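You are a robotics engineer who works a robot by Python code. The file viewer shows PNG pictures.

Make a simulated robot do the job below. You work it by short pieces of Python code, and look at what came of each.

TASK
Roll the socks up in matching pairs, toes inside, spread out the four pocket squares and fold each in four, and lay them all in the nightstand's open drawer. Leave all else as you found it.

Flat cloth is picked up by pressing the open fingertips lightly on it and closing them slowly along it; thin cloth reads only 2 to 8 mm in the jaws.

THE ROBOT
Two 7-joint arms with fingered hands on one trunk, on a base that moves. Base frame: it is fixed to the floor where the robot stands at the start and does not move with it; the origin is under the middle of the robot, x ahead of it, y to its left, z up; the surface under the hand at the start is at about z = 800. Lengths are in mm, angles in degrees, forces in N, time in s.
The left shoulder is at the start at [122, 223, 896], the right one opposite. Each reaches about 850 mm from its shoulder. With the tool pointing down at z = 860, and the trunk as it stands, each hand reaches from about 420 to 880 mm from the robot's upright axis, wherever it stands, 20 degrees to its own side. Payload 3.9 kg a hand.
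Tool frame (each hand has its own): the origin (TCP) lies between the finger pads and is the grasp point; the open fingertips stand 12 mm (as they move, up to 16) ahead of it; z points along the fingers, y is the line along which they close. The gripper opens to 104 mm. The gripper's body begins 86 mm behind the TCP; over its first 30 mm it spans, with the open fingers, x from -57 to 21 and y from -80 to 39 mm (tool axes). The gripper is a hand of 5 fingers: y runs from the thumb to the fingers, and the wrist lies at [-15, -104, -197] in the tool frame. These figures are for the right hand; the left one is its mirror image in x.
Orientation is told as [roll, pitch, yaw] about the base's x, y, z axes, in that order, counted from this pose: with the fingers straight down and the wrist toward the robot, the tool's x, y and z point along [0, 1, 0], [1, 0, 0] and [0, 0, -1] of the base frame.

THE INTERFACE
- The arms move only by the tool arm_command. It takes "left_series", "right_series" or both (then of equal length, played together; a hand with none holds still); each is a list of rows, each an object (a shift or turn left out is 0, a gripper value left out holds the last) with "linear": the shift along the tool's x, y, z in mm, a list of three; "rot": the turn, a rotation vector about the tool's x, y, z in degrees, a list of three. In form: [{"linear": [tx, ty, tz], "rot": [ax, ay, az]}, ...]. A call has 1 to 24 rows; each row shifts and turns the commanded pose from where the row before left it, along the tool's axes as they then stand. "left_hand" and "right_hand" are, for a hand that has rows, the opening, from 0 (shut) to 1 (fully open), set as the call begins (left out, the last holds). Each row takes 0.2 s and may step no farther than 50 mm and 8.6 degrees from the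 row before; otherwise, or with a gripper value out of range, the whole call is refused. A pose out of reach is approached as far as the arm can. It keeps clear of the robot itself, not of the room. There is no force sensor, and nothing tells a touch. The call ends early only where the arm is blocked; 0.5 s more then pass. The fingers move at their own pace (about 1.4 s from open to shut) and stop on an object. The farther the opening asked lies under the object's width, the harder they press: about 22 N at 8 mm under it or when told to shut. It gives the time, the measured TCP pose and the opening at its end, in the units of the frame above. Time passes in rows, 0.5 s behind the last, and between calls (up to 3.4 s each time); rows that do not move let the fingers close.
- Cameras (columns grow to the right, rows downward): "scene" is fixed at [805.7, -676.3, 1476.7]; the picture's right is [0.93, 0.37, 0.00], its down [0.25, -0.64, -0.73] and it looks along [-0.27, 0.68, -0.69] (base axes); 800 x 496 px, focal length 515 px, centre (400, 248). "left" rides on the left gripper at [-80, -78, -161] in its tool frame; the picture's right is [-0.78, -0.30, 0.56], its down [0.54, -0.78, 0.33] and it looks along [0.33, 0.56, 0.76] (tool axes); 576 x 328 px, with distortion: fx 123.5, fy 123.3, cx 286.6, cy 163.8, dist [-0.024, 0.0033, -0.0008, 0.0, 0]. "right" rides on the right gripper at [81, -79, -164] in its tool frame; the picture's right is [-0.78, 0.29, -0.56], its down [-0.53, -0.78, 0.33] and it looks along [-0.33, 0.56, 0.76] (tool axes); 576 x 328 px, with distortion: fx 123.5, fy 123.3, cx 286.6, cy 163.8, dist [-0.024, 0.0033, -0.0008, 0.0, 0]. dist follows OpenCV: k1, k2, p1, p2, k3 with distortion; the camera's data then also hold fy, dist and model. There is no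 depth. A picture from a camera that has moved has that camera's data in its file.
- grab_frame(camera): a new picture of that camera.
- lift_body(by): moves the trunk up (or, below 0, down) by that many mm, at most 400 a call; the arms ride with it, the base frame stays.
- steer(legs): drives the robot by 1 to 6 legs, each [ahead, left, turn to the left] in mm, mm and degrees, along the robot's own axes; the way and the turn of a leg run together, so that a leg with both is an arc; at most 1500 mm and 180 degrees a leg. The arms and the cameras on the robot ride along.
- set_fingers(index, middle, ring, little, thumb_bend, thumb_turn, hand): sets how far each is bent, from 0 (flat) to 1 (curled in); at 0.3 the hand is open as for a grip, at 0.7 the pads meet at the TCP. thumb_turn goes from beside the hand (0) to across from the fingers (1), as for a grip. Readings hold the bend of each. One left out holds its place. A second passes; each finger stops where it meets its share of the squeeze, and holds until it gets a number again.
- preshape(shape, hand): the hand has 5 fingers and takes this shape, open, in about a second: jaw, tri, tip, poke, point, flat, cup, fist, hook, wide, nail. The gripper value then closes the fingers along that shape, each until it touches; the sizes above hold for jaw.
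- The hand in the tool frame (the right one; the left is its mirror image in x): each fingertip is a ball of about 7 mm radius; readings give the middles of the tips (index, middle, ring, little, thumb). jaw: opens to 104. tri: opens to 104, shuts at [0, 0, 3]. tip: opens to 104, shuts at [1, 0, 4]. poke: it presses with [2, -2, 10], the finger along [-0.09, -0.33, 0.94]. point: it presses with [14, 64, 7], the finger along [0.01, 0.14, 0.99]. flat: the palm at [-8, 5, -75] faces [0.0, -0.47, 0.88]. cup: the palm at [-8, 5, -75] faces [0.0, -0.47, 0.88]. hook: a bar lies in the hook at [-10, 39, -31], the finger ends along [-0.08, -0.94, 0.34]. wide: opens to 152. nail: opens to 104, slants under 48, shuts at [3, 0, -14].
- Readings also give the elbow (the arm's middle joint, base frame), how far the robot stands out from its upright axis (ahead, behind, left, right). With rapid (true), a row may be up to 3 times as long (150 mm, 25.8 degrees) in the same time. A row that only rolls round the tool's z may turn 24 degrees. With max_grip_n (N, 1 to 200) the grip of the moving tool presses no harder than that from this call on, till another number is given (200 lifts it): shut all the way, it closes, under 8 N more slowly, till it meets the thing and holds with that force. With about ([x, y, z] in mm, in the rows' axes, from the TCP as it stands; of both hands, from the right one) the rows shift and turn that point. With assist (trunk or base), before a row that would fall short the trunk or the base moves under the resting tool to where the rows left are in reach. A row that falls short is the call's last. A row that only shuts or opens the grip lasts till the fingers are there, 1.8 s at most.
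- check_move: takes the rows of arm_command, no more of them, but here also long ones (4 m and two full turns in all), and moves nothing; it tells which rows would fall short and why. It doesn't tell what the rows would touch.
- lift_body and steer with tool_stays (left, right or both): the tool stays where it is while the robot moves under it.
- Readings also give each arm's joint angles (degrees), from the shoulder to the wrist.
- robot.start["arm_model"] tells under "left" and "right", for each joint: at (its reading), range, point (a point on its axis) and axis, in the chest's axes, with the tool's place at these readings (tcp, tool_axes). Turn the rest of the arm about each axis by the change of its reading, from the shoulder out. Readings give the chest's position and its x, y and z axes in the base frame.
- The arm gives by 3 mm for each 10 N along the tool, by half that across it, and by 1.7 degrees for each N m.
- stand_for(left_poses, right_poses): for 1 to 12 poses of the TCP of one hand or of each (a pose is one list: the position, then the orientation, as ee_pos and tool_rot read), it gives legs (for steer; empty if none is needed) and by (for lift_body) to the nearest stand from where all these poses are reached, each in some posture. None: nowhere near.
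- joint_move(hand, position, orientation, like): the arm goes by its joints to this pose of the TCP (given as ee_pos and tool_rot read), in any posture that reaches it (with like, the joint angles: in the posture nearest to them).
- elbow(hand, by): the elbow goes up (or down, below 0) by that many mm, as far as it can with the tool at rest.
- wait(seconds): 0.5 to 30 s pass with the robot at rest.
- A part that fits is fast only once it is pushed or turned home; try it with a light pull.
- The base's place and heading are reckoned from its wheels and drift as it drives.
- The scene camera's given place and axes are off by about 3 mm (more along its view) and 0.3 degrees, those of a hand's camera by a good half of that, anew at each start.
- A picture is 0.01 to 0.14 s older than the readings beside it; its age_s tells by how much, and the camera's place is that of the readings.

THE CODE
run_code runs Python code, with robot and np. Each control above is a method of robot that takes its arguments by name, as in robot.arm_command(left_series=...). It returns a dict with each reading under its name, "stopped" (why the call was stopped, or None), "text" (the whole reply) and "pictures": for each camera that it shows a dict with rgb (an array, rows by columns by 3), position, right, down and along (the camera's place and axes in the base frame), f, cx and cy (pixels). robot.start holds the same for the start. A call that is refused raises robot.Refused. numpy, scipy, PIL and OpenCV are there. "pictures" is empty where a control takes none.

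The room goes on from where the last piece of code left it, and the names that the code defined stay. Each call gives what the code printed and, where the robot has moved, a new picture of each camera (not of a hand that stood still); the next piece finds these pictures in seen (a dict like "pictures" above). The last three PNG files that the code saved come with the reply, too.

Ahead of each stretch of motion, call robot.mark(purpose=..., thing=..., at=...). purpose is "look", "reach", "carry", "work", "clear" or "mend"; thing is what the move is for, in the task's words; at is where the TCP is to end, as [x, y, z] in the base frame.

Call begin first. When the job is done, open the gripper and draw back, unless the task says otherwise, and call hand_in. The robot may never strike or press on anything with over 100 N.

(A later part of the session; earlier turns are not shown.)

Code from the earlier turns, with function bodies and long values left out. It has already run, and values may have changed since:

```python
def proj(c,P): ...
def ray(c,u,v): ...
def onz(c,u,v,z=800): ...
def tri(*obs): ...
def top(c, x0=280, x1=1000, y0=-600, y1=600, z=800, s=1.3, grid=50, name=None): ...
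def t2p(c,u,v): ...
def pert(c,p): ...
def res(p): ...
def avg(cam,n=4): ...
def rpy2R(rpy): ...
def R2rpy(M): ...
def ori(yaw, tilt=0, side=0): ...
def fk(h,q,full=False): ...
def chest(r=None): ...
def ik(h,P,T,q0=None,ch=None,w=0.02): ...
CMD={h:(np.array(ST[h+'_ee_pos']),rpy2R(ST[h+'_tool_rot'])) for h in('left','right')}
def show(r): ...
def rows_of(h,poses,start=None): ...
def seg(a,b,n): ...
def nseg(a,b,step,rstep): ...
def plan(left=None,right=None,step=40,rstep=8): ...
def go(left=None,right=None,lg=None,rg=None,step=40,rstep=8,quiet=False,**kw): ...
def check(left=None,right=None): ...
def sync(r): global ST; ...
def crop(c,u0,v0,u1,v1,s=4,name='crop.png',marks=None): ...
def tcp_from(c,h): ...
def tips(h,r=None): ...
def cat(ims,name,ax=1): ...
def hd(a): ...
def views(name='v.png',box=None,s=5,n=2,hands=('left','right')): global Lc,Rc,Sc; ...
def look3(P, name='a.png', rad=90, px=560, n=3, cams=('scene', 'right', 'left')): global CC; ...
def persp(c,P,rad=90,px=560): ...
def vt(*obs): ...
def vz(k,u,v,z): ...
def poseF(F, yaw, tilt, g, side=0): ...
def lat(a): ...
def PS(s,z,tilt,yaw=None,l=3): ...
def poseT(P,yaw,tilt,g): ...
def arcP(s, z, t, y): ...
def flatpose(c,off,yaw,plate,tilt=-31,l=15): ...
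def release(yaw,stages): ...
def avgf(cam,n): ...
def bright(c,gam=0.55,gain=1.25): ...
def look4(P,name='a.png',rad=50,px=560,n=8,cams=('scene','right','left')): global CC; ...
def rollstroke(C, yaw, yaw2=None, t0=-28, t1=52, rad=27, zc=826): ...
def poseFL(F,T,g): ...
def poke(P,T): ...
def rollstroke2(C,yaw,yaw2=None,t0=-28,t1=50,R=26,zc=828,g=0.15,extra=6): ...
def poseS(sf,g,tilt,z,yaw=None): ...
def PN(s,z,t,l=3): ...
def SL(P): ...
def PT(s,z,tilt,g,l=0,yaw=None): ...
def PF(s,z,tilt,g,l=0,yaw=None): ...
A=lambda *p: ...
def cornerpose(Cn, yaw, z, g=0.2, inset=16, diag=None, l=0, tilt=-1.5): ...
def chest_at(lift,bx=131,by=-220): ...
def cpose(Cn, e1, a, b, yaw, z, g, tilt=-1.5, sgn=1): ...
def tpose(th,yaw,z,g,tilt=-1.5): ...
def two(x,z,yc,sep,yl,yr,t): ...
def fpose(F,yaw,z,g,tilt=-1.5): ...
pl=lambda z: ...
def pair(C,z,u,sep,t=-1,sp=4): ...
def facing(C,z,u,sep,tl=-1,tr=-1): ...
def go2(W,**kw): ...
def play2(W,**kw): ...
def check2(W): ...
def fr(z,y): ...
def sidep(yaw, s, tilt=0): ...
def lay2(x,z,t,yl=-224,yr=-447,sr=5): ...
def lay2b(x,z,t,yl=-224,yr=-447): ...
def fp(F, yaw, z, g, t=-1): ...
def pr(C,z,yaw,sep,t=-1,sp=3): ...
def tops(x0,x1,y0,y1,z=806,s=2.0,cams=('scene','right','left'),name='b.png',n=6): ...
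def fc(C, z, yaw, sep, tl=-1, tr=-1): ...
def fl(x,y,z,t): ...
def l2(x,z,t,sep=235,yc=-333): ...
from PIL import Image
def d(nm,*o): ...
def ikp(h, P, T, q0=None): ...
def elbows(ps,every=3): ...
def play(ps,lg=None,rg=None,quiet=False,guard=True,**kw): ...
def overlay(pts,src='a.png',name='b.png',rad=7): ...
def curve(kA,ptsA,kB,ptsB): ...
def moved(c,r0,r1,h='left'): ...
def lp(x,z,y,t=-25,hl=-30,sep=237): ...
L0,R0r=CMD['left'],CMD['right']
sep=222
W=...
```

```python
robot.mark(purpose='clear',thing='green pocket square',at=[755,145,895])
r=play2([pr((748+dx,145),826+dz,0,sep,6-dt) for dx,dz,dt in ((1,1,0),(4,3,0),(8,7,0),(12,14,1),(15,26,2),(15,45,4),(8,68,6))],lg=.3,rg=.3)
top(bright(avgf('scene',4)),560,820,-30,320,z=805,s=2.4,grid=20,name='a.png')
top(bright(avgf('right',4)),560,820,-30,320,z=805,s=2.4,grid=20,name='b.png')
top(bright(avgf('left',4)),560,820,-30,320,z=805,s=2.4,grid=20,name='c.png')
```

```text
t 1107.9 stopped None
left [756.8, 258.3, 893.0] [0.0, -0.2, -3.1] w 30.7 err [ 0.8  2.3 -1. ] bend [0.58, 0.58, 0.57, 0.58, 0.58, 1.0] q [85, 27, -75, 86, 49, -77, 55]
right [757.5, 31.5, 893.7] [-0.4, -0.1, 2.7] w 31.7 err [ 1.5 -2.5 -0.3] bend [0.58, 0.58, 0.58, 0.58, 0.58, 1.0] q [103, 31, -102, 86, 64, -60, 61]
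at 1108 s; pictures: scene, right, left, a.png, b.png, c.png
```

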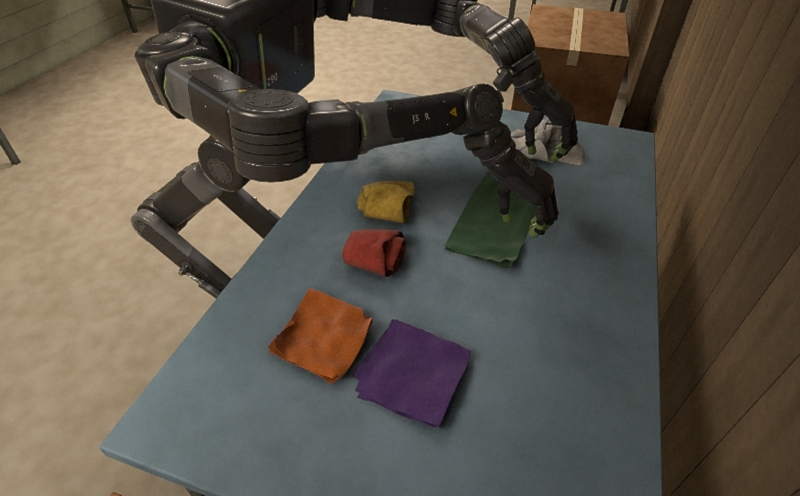

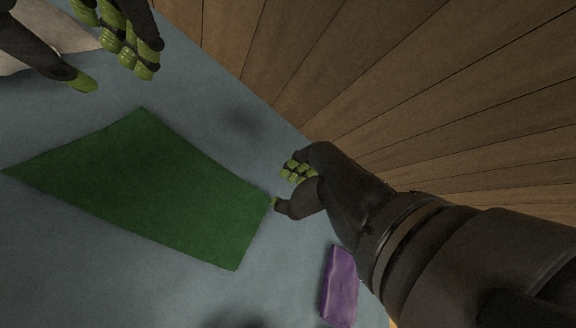

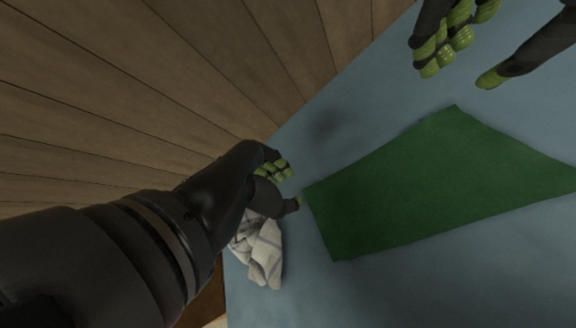

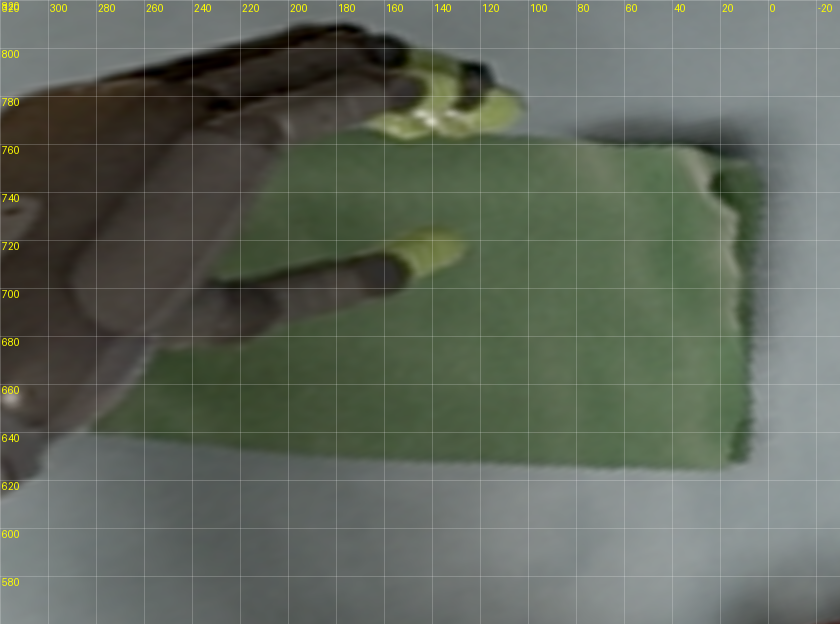

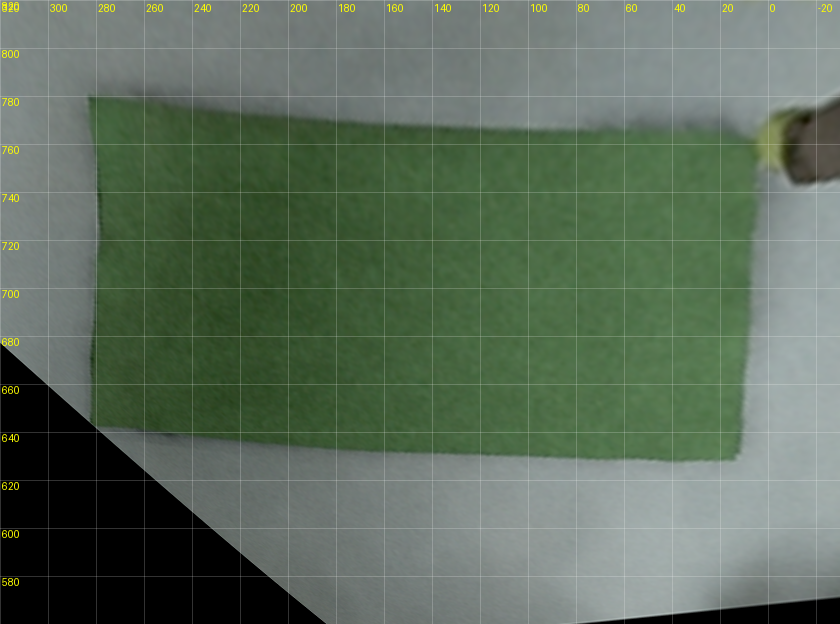

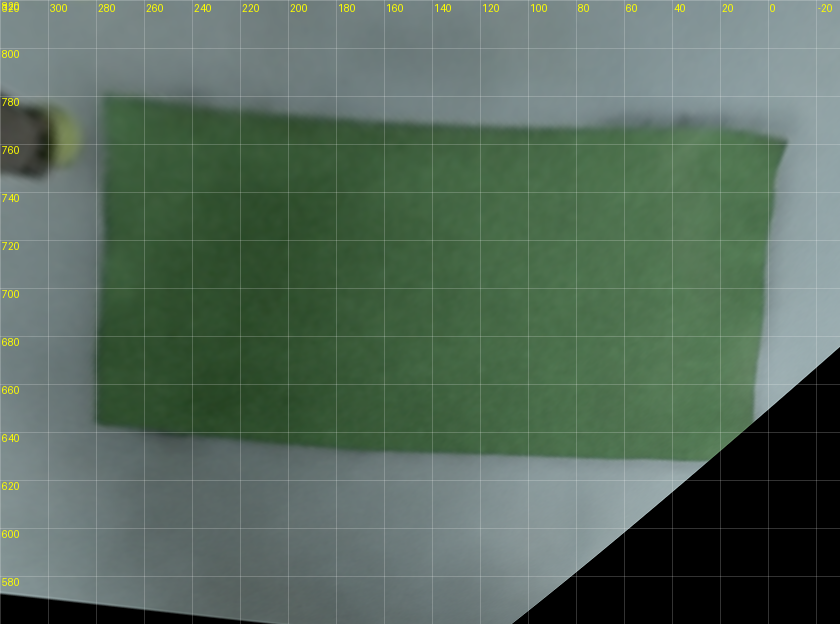

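```python
C=(703.5,143.5);yw=-2.5;sep=93
W=[((A(700,215,890),ori(-48,-1)),(A(757,80,890),ori(45,-1))),fc(C,860,yw,sep,-1,0),fc(C,826,yw,sep,-1,0),fc(C,811.3,yw,sep,-1,0)]
Wl=[fl(685,-180,948,32),fl(685,-147,898,32),fl(685,23,827,25)]
print(check2(W+[fc(C,948,yw,sep)]+Wl))
print(elbows(plan([w[0] for w in W],[w[1] for w in W],30,8)))
```

```text
every row is in reach
left fingertips at the last pose, as now bent (base frame): [[635.0, 3.0, 833.0], [652.0, 2.0, 833.0], [669.0, 3.0, 836.0], [684.0, 7.0, 848.0], [641.0, 45.0, 814.0]]
right fingertips at the last pose, as now bent (base frame): [[726.0, 39.0, 814.0], [743.0, 39.0, 814.0], [759.0, 41.0, 817.0], [774.0, 48.0, 827.0], [732.0, -3.0, 835.0]]
True
{'left': array([[ 470.,  529., 1067.],
       [ 461.,  544., 1057.],
       [ 461.,  539., 1042.],
       [ 471.,  508., 1025.],
       [ 477.,  479., 1011.],
       [ 472.,  476.,  993.]]), 'right': array([[ 452., -216., 1090.],
       [ 453., -211., 1066.],
       [ 462., -187., 1047.],
       [ 477., -139., 1037.],
       [ 486.,  -93., 1036.],
       [ 484.,  -86., 1021.]])}
at 1108 s; pictures: scene
```

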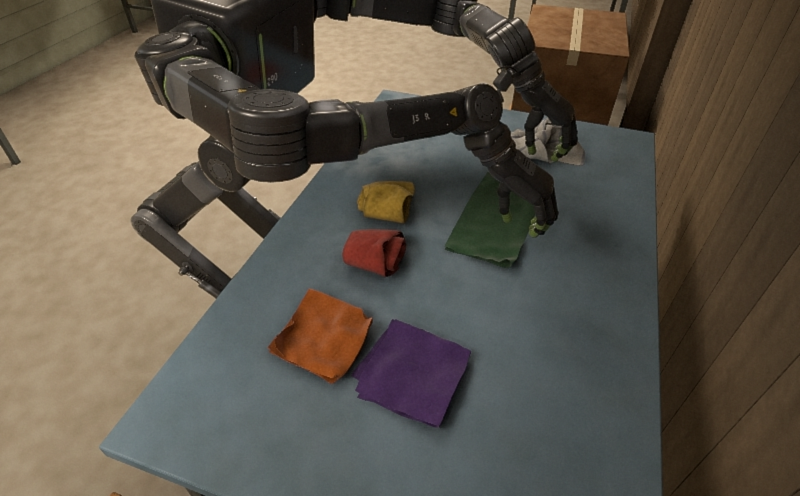

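```python
robot.mark(purpose='reach',thing='green pocket square',at=[703.5,143.5,811])
W=[((A(700,215,890),ori(-48,-1)),(A(757,80,890),ori(45,-1))),fc(C,860,yw,sep,-1,-.5),fc(C,826,yw,sep,-1,-.5),fc(C,811.3,yw,sep,-1,-.5)]
r=go2(W,lg=.58,rg=.58,step=[30,30,17,7.5],rstep=8.3,quiet=True); print(tips('left').round(1),tips('right').round(1))
robot.mark(purpose='work',thing='green pocket square',at=[703.5,143.5,948])
r=play2([W[-1]]*10,lg=0,rg=0,max_grip_n=7); print(tips('left').round(1),tips('right').round(1))
top(bright(avgf('scene',4)),560,820,-30,320,z=805,s=2.4,grid=20,name='a.png')
top(bright(avgf('right',4)),560,820,-30,320,z=805,s=2.4,grid=20,name='b.png')
top(bright(avgf('left',4)),560,820,-30,320,z=805,s=2.4,grid=20,name='c.png')
```

```text
[[650.1 110.2 809.8]
 [666.7 109.7 809.6]
 [684.1 108.3 813.6]
 [698.1 106.5 826.1]
 [658.5 184.5 808.7]] [[748.  175.7 809. ]
 [764.9 175.  808.8]
 [780.9 174.7 812.6]
 [797.6 175.6 824.4]
 [750.8 100.8 809.5]]
t 1114.1 stopped None
left [657.3, 145.7, 813.7] [0.0, -1.3, -92.4] w 0.0 err [0.3 0.2 2.4] bend [0.69, 0.71, 0.71, 0.72, 0.7, 1.0] q [75, 19, -72, 74, 94, -66, -46]
right [752.6, 138.8, 813.7] [-0.2, -0.1, 87.5] w 0.0 err [ 2.6 -2.7  2.4] bend [0.68, 0.71, 0.71, 0.71, 0.7, 1.0] q [85, 10, -83, 39, 113, -67, -67]
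[[650.8 140.3 809.1]
 [670.1 142.6 808.6]
 [685.3 143.4 812.6]
 [699.3 143.3 825. ]
 [658.6 159.2 809. ]] [[746.3 143.3 808.4]
 [763.2 140.7 810.3]
 [779.8 138.2 813.8]
 [795.8 139.7 826. ]
 [751.9 128.1 809.7]]
at 1115 s; pictures: scene, right, left, a.png, b.png, c.png
```

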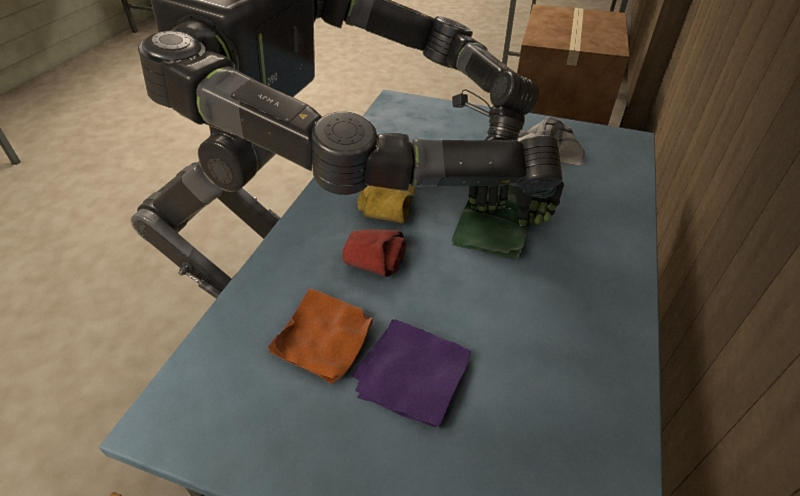

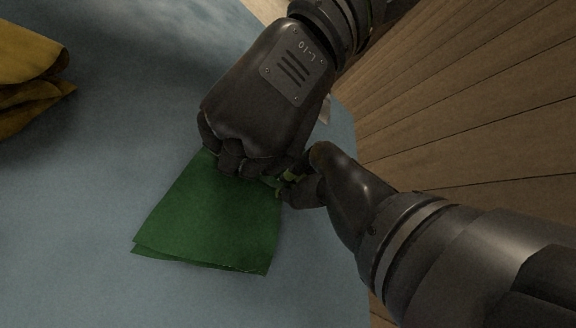

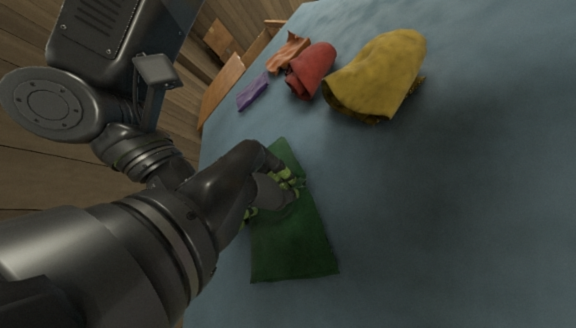

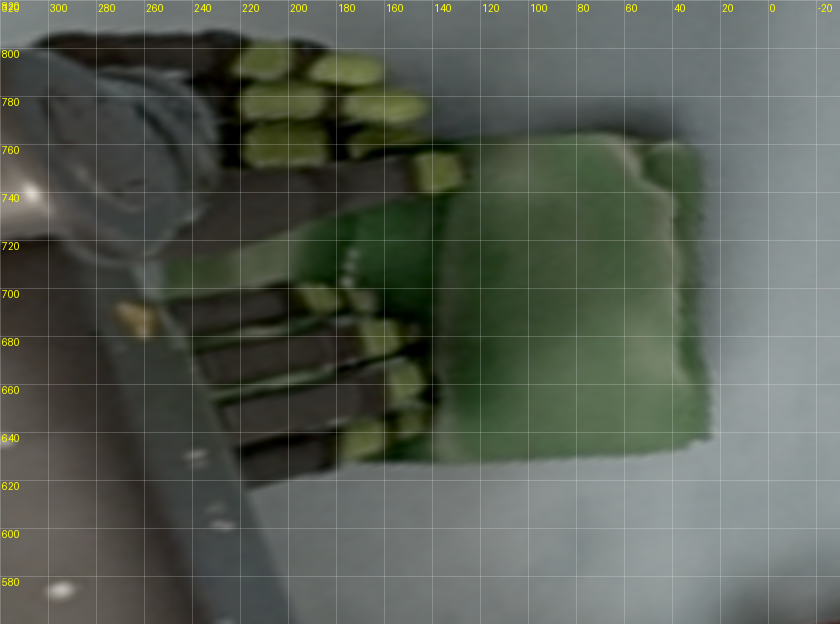

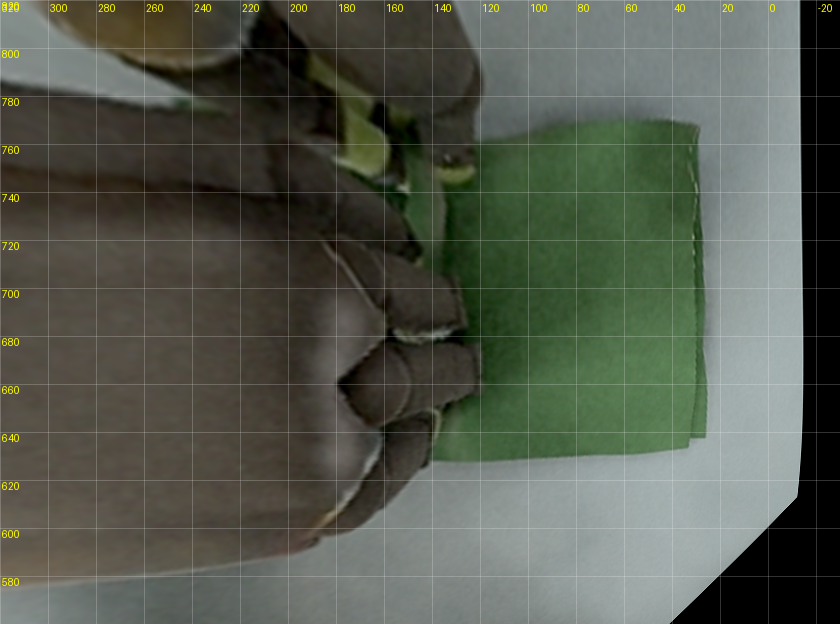

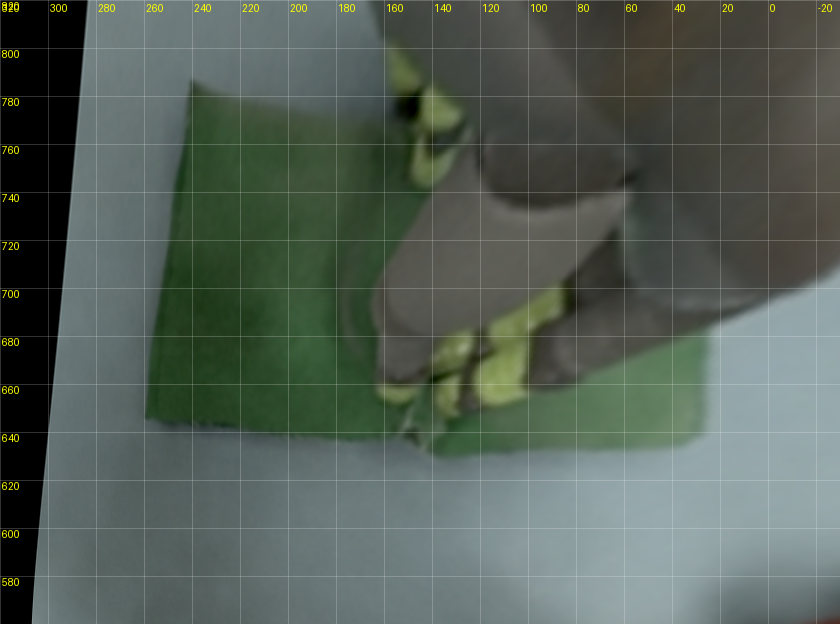

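```python
r=play2([fc(C,811.3+dz,yw,sep,-1,-.5) for dz in (4,8,13,20,30,42)],quiet=True)
r=go2([fc((702,135),900,-2,92,-10,10),fc((697,90),950,-1,91,-22,22)],step=24,rstep=6)
look4(A(697,90,890),rad=110,px=640,n=4)
```

```text
t 1118.0 stopped None
left [652.1, 92.7, 950.5] [0.1, -22.0, -91.2] w 0.0 err [0.6 1.9 0.5] bend [0.7, 0.71, 0.71, 0.72, 0.7, 1.0] q [78, 20, -61, 80, 106, -61, -43]
right [744.2, 86.6, 950.1] [-0.5, 22.0, 88.4] w 0.0 err [ 1.7 -2.6  0.1] bend [0.68, 0.71, 0.72, 0.72, 0.7, 1.0] q [104, 8, -92, 42, 108, -86, -55]
at 1119 s; pictures: scene, right, left, a.png
```

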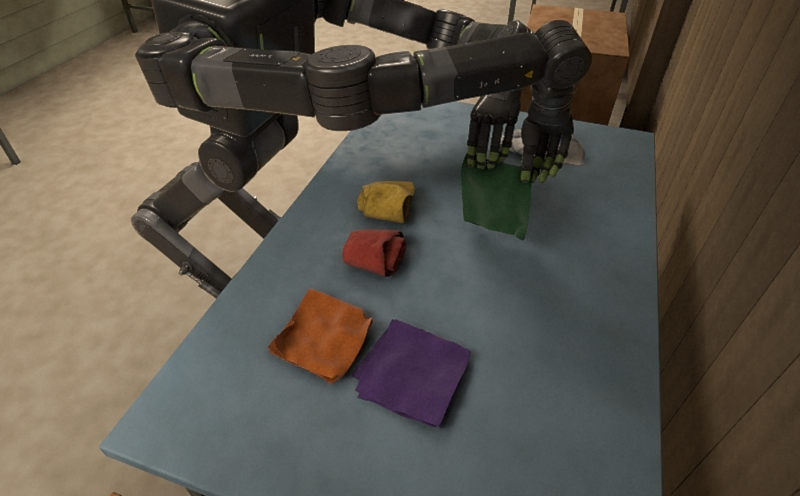

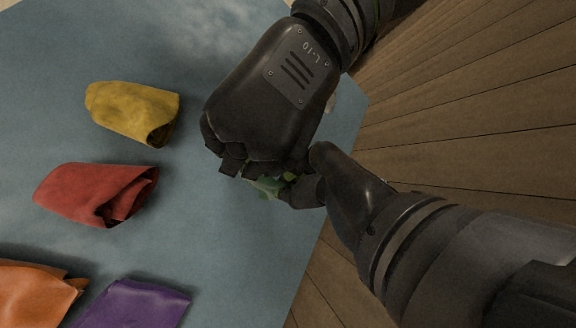

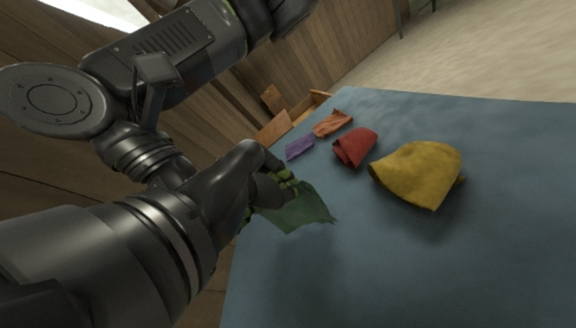

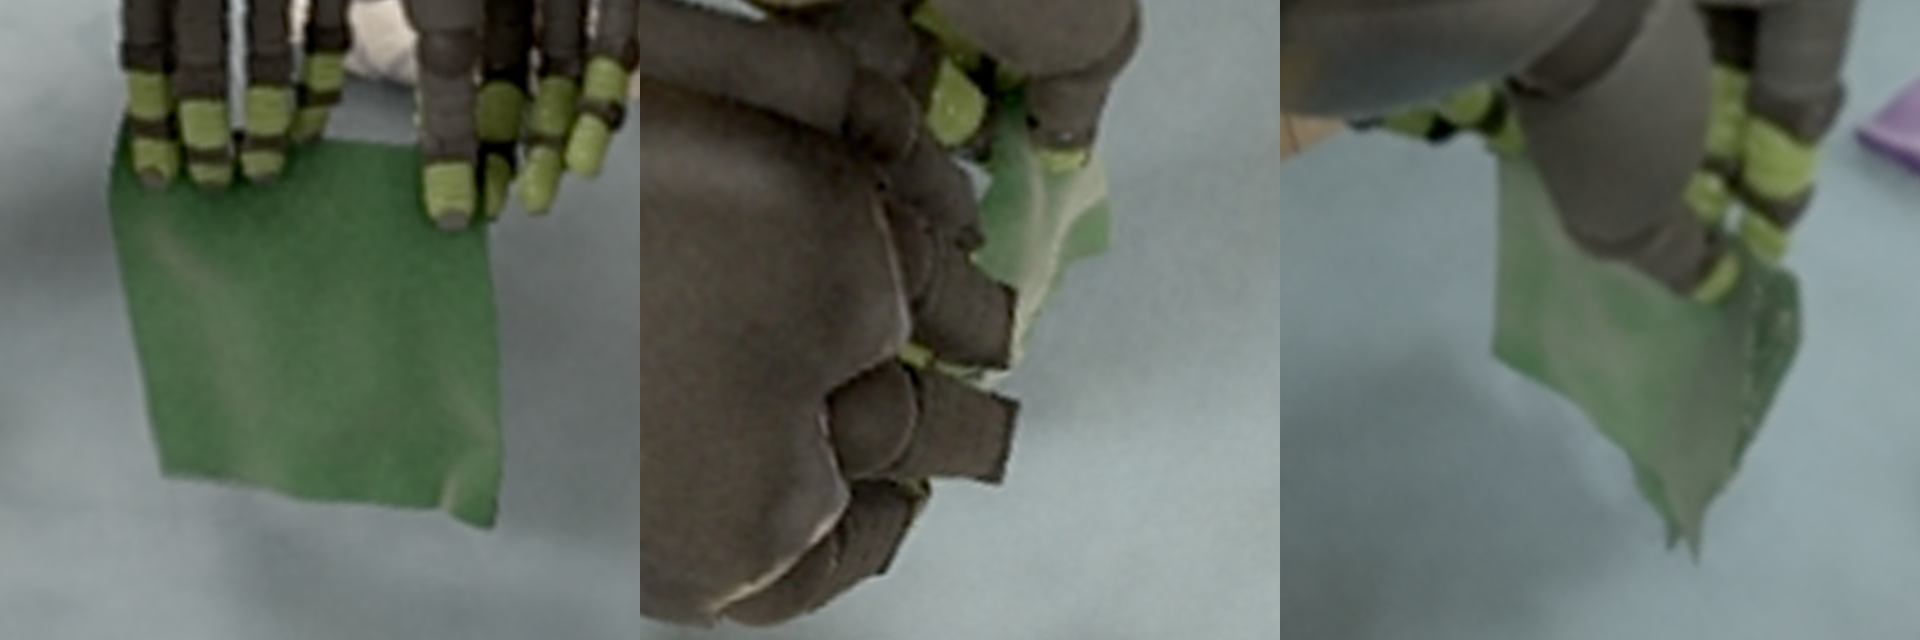

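```python
y0=-172;x0=685
W=[fl(690,-100,952,30),fl(x0,y0+10,950,32),fl(x0,y0,944,32),fl(x0,y0+7,925,32),fl(x0,y0+33,898,32),fl(x0,y0+100,884,32),fl(x0,y0+157,846,30),fl(x0,y0+203,827,25)]
if check2(W):
    robot.mark(purpose='work',thing='green pocket square',at=[x0,y0+203,827])
    r=go2(W,step=[32,22,8,11,14,20,20,17],rstep=6)
    top(bright(avgf('scene',4)),560,820,-200,100,z=807,s=2.6,grid=20,name='a.png')
    top(bright(avgf('right',4)),560,820,-200,100,z=807,s=2.6,grid=20,name='b.png')
```

```text
every row is in reach
left fingertips at the last pose, as now bent (base frame): [[633.0, 27.0, 824.0], [651.0, 29.0, 823.0], [668.0, 31.0, 827.0], [682.0, 36.0, 839.0], [641.0, 40.0, 821.0]]
right fingertips at the last pose, as now bent (base frame): [[726.0, 30.0, 821.0], [743.0, 28.0, 822.0], [759.0, 28.0, 827.0], [774.0, 35.0, 837.0], [732.0, 17.0, 828.0]]
t 1126.4 stopped None
left [640.1, 32.6, 827.7] [0.1, -25.3, -89.9] w 0.0 err [0.1 1.6 0.7] bend [0.7, 0.71, 0.71, 0.72, 0.7, 1.0] q [77, 16, -85, 73, 122, -37, -59]
right [731.7, 28.9, 826.9] [-0.5, 25.3, 89.9] w 0.0 err [ 1.7 -2.1 -0.1] bend [0.68, 0.71, 0.72, 0.72, 0.7, 1.0] q [93, 17, -95, 53, 101, -77, -57]
at 1126 s; pictures: scene, right, left, a.png, b.png
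```

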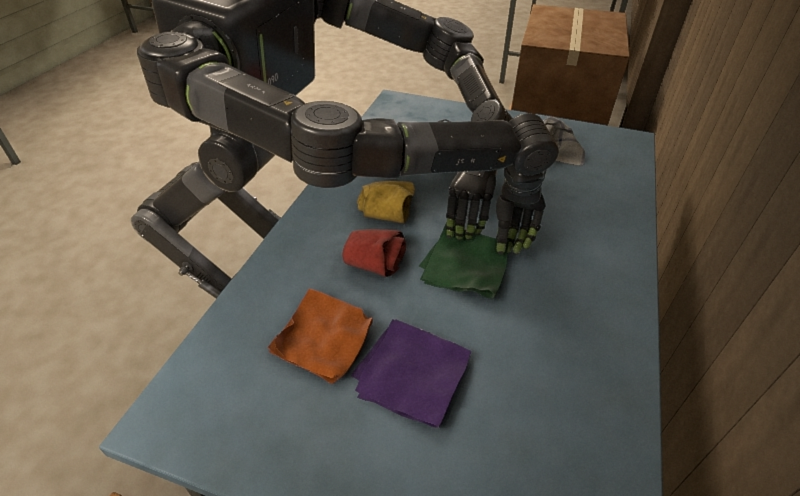

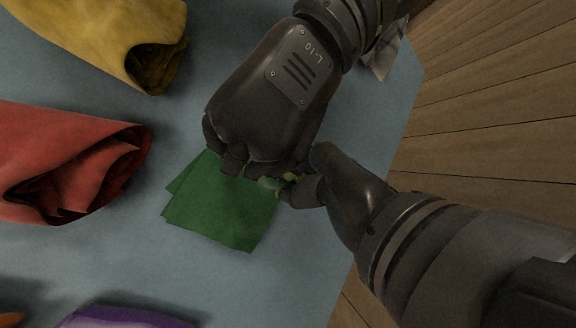

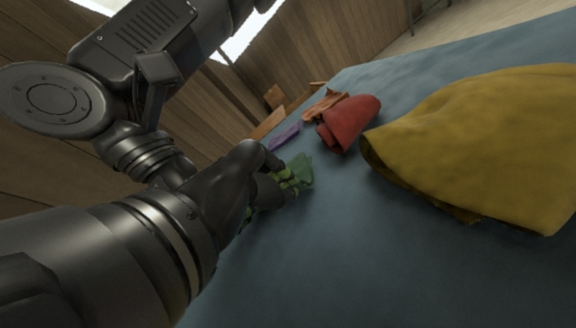

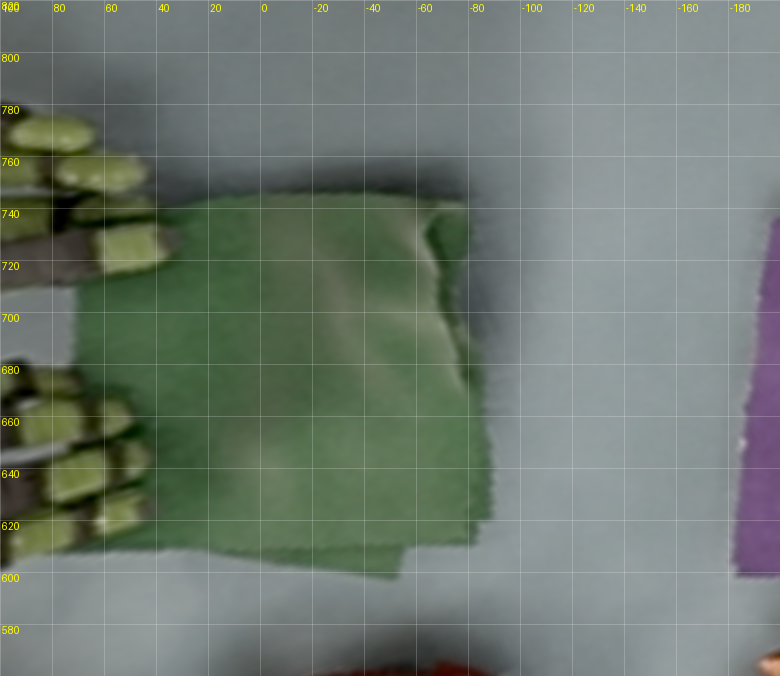

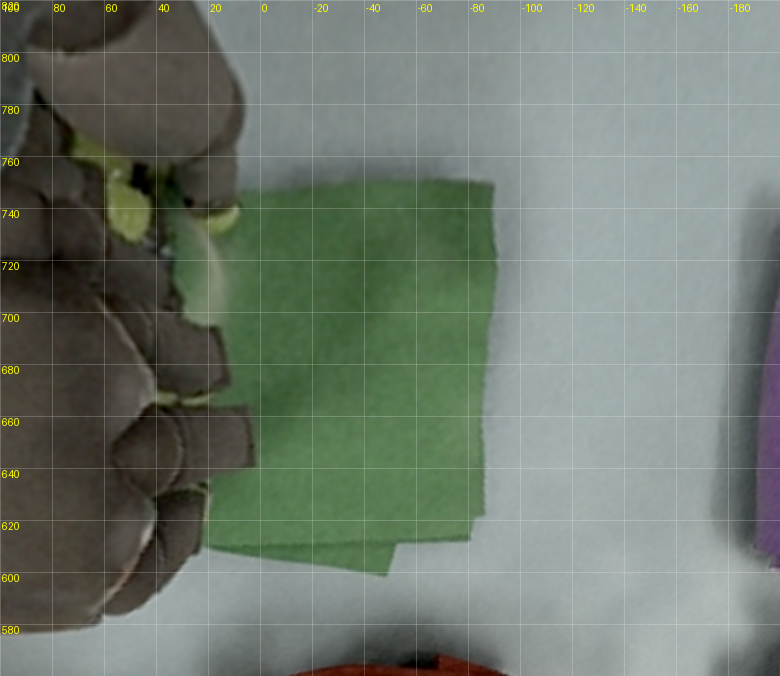

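```python
y0=178;x0=678
W=[fl(682,50,870,18),fl(680,110,935,2),fl(x0,y0-10,950,-18),fl(x0,y0,944,-22),fl(x0,y0-7,925,-22),fl(x0,y0-33,898,-22),fl(x0,y0-100,884,-20),fl(x0,y0-157,846,-16),fl(x0,y0-203,827,-12)]
ok=check2(W); print(ikp('left',*W[-1][0]),ikp('right',*W[-1][1]))
if ok:
    robot.mark(purpose='mend',thing='green pocket square',at=[x0,y0-203,827])
    r=go2(W[:4],step=[20,26,22,8],rstep=6); robot.wait(seconds=.6)
    look4(A(x0,y0,890),rad=110,px=640,n=4)
```

```text
every row is in reach
left fingertips at the last pose, as now bent (base frame): [[626.0, -26.0, 822.0], [644.0, -24.0, 822.0], [661.0, -23.0, 826.0], [675.0, -28.0, 839.0], [634.0, -14.0, 826.0]]
right fingertips at the last pose, as now bent (base frame): [[718.0, -23.0, 823.0], [735.0, -25.0, 823.0], [751.0, -28.0, 828.0], [766.0, -28.0, 840.0], [724.0, -36.0, 822.0]]
(array([ 89., -14., -89.,  46.,  96., -65., -32.]), 0.0, 0.0, array([ 483.,  290., 1061.])) (array([ 75.,  31., -61.,  49., 113., -81., -82.]), 0.0, 0.0, array([ 438., -212., 1004.]))
t 1129.5 stopped None
left [633.3, 180.5, 944.0] [-0.2, 21.8, -90.1] w 0.0 err [0.3 2.5 0. ] bend [0.7, 0.71, 0.71, 0.72, 0.7, 1.0] q [113, 16, -104, 79, 115, -72, -31]
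right [724.3, 175.5, 943.8] [-0.3, -21.8, 90.0] w 0.0 err [ 1.3 -2.5 -0.2] bend [0.68, 0.71, 0.72, 0.72, 0.7, 1.0] q [87, 20, -72, 58, 125, -65, -64]
at 1131 s; pictures: scene, right, left, a.png
```

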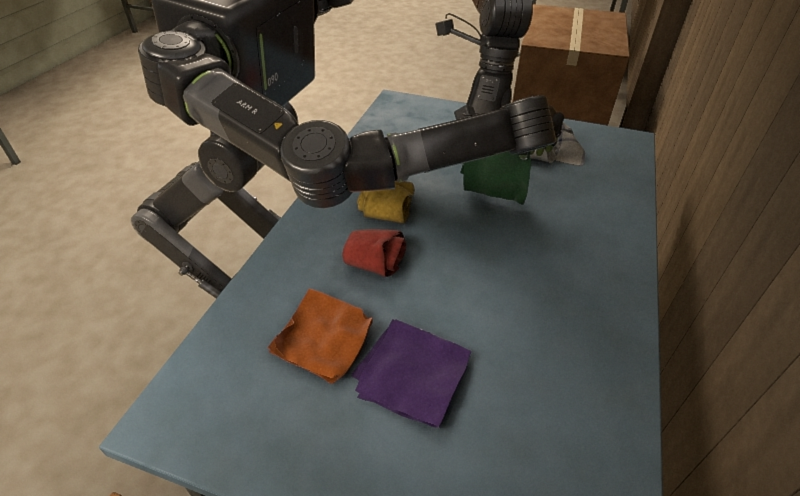

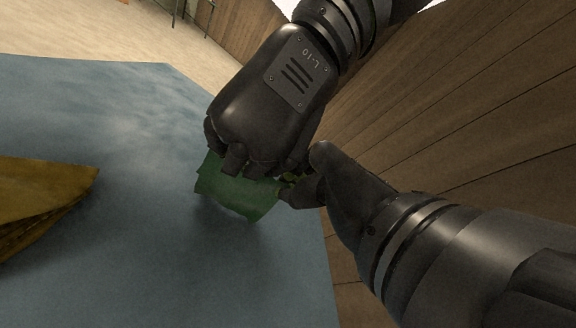

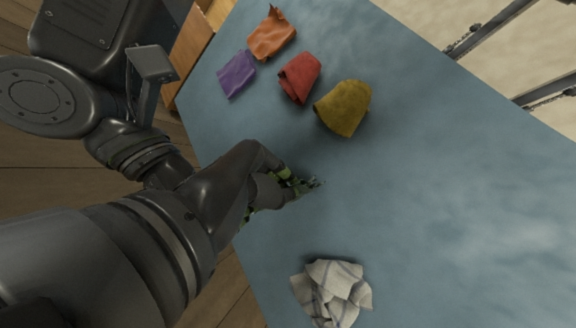

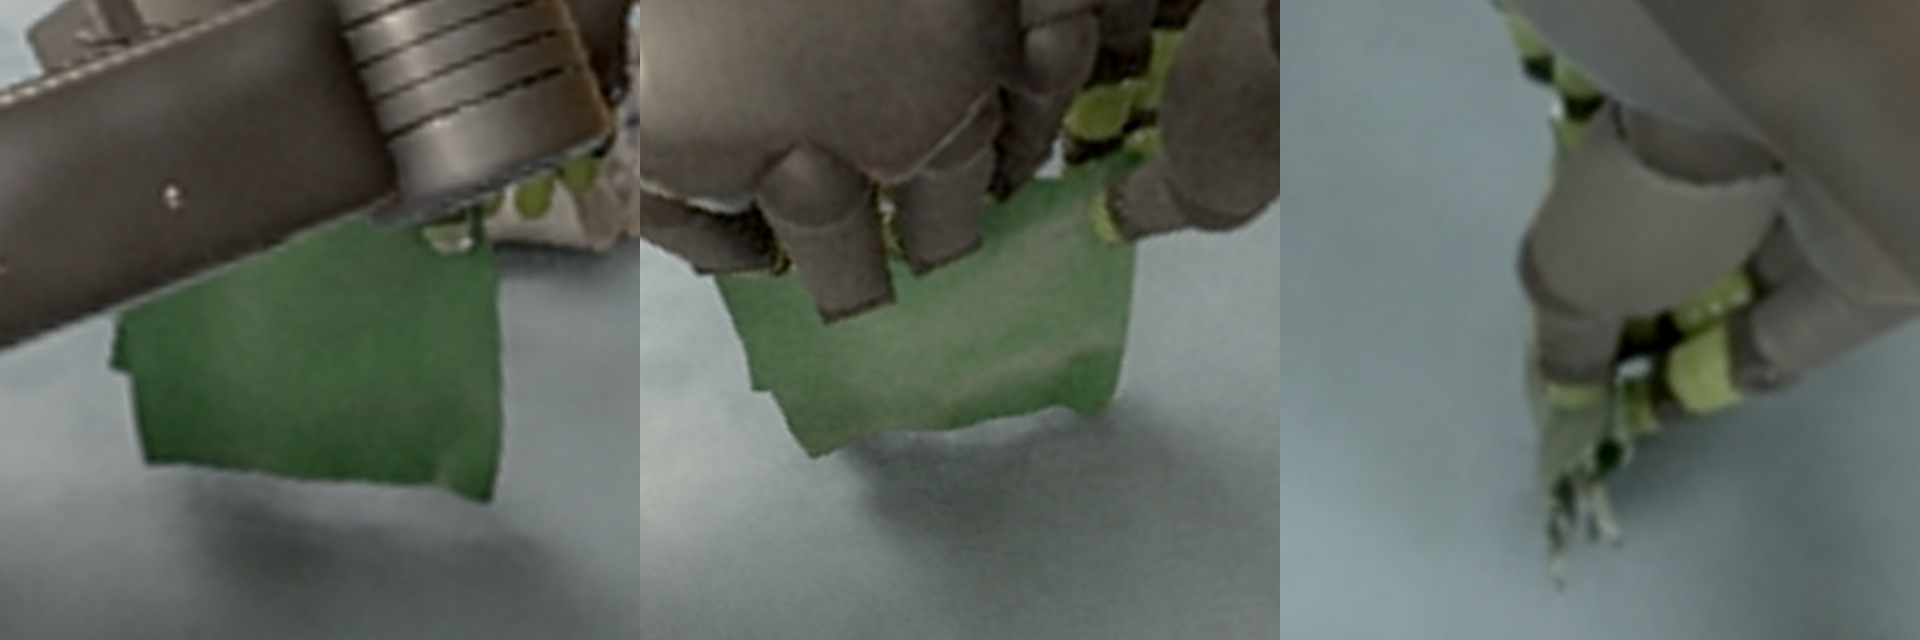

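```python
r=go2(W[4:],step=[11,14,20,20,17],rstep=6)
top(bright(avgf('scene',4)),560,820,-100,200,z=807,s=2.6,grid=20,name='a.png')
top(bright(avgf('right',4)),560,820,-100,200,z=807,s=2.6,grid=20,name='b.png')
top(bright(avgf('left',4)),560,820,-100,200,z=807,s=2.6,grid=20,name='c.png')
```

```text
t 1134.4 stopped None
left [633.5, -23.0, 827.4] [0.1, 11.9, -90.2] w 0.0 err [0.5 2.  0.4] bend [0.7, 0.71, 0.71, 0.72, 0.7, 1.0] q [91, -12, -94, 48, 101, -63, -32]
right [724.2, -27.9, 827.1] [-0.3, -11.7, 89.8] w 0.0 err [ 1.2 -2.9  0.1] bend [0.68, 0.71, 0.72, 0.72, 0.7, 1.0] q [79, 34, -72, 50, 122, -77, -83]
at 1134 s; pictures: scene, right, left, a.png, b.png, c.png
```

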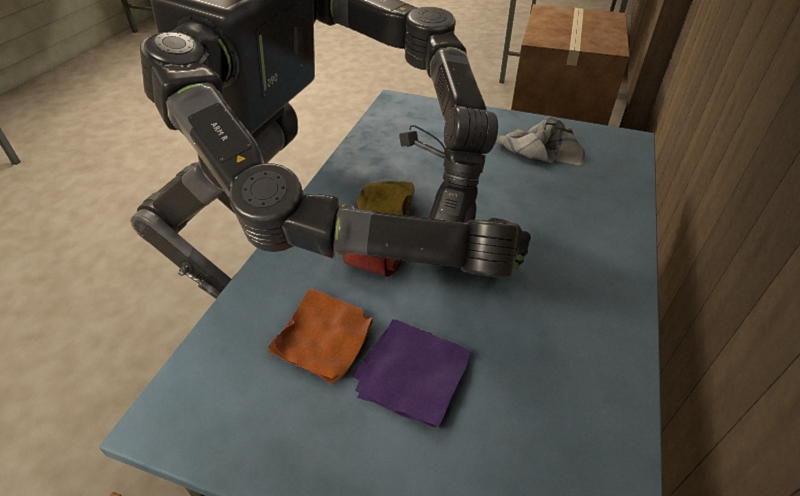

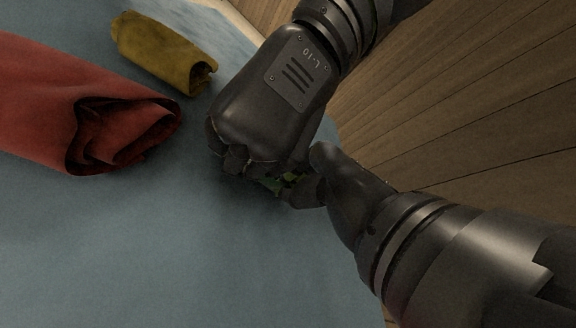

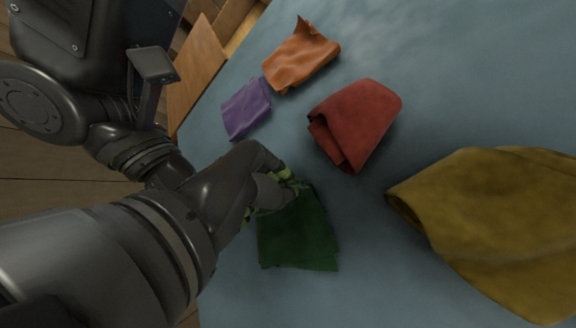

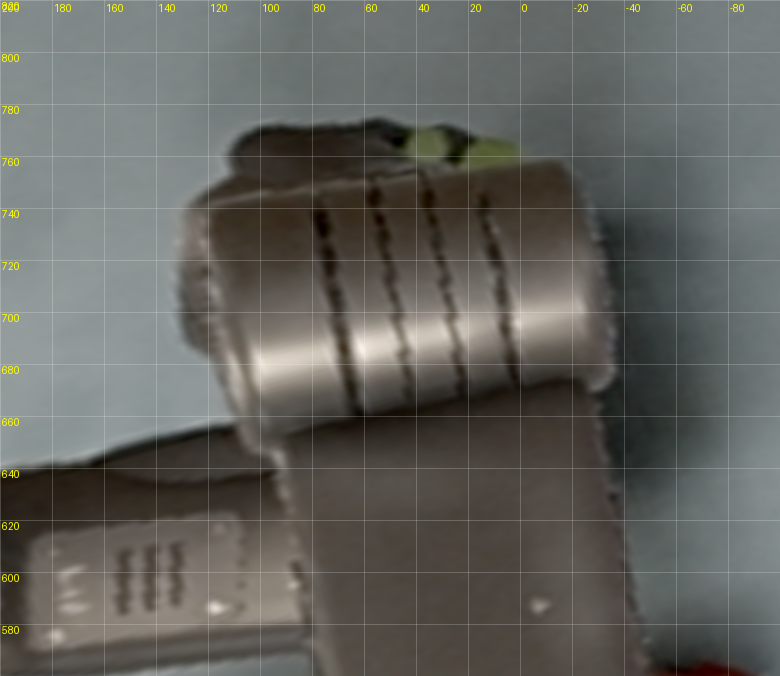

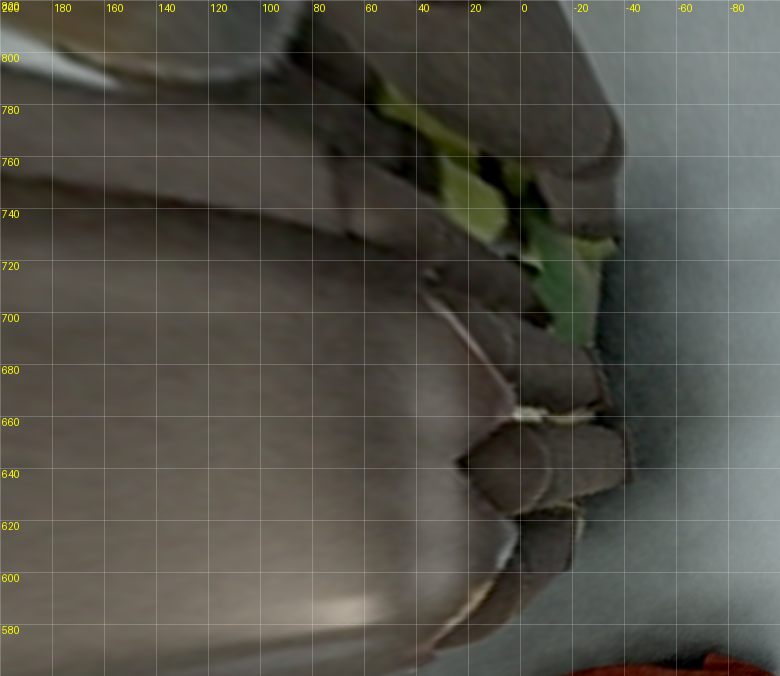

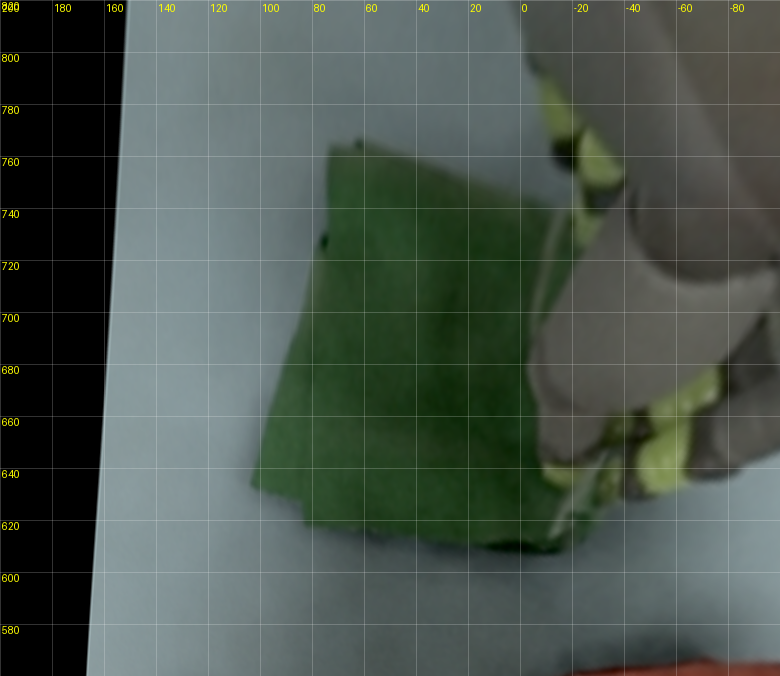

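```python
robot.mark(purpose='clear',thing='green pocket square',at=[678,-39,880])
ye=y0-203
r=play2([fl(x0,ye-dy,827+dz,-12+dt) for dy,dz,dt in ((2,1,0),(6,3,0),(11,7,1),(16,14,2),(19,28,4),(19,50,8),(12,75,12))],lg=.3,rg=.3)
look4(A(680,30,810),rad=110,px=640,n=4,cams=('right','left'))
c=bright(avgf('scene',8)); crop(c,480,100,600,180,10,'b.png')
```

```text
t 1136.9 stopped None
left [633.2, -33.8, 902.8] [0.0, -0.1, -90.0] w 31.0 err [0.2 3.2 0.8] bend [0.59, 0.58, 0.58, 0.58, 0.58, 1.0] q [94, -5, -87, 58, 105, -58, -30]
right [724.0, -38.3, 903.1] [-0.1, 0.3, 89.7] w 32.0 err [ 1.  -1.3  1.1] bend [0.58, 0.58, 0.58, 0.58, 0.57, 1.0] q [90, 34, -78, 56, 115, -82, -70]
at 1137 s; pictures: scene, right, left, a.png, b.png
```

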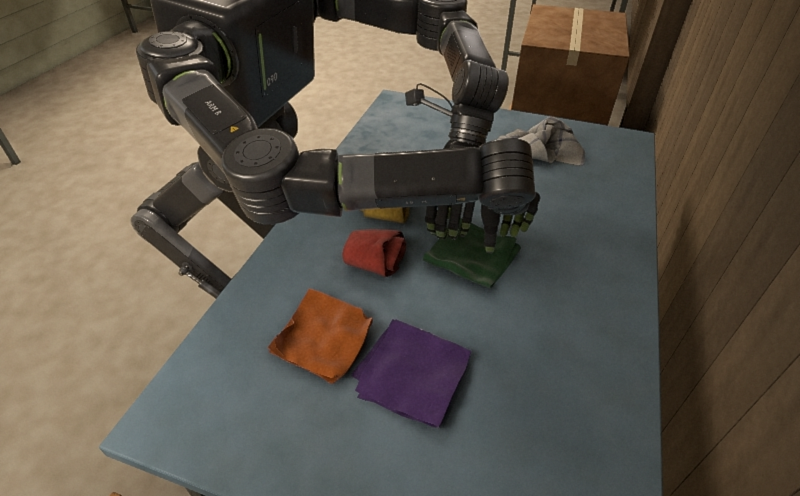

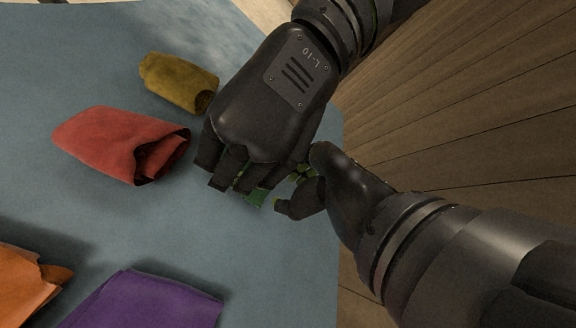

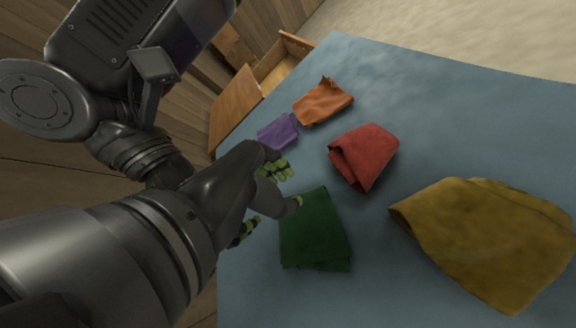

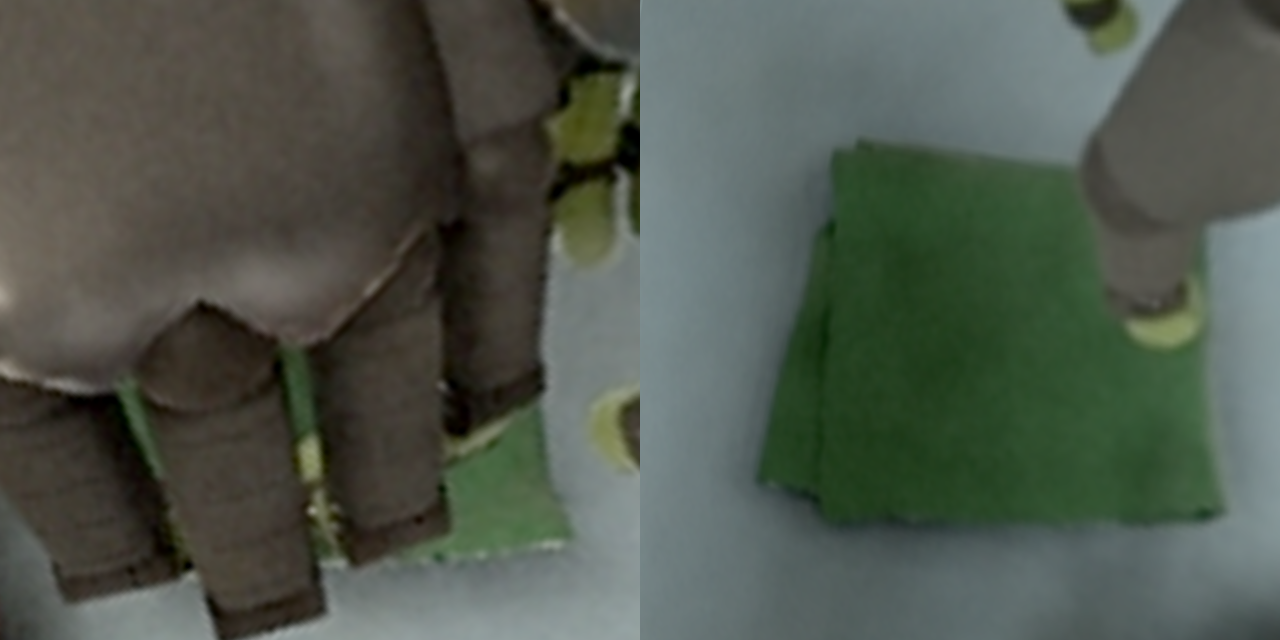

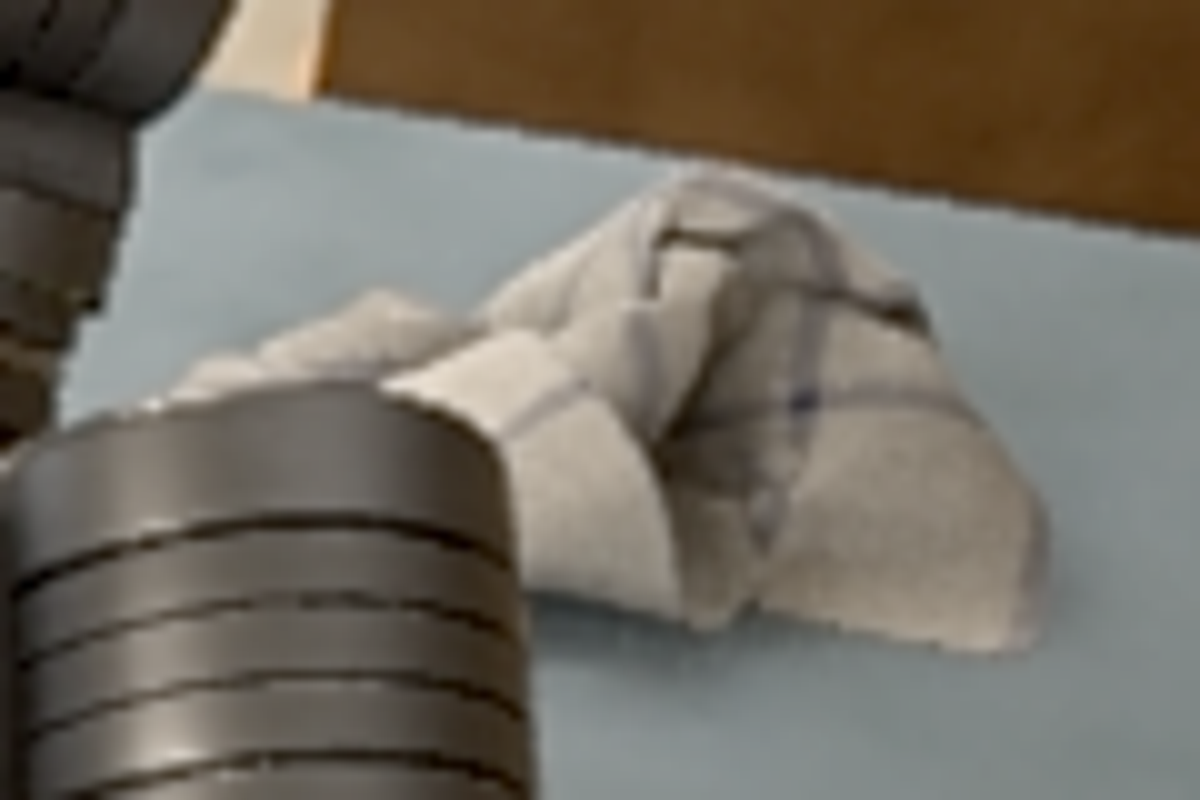

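```python
S=bright(avgf('scene',8)); Lc=bright(avgf('left',8)); Rc=bright(avgf('right',8))
Image.fromarray(S['rgb']).resize((1600,992),Image.BICUBIC).save('a.png')
cat([Image.fromarray(Lc['rgb']).resize((1152,656),Image.BICUBIC)],'b.png')
look4(A(740,480,815),'c.png',rad=170,px=700,cams=('scene','left'))
```

```text
at 1137 s; pictures: a.png, b.png, c.png
```

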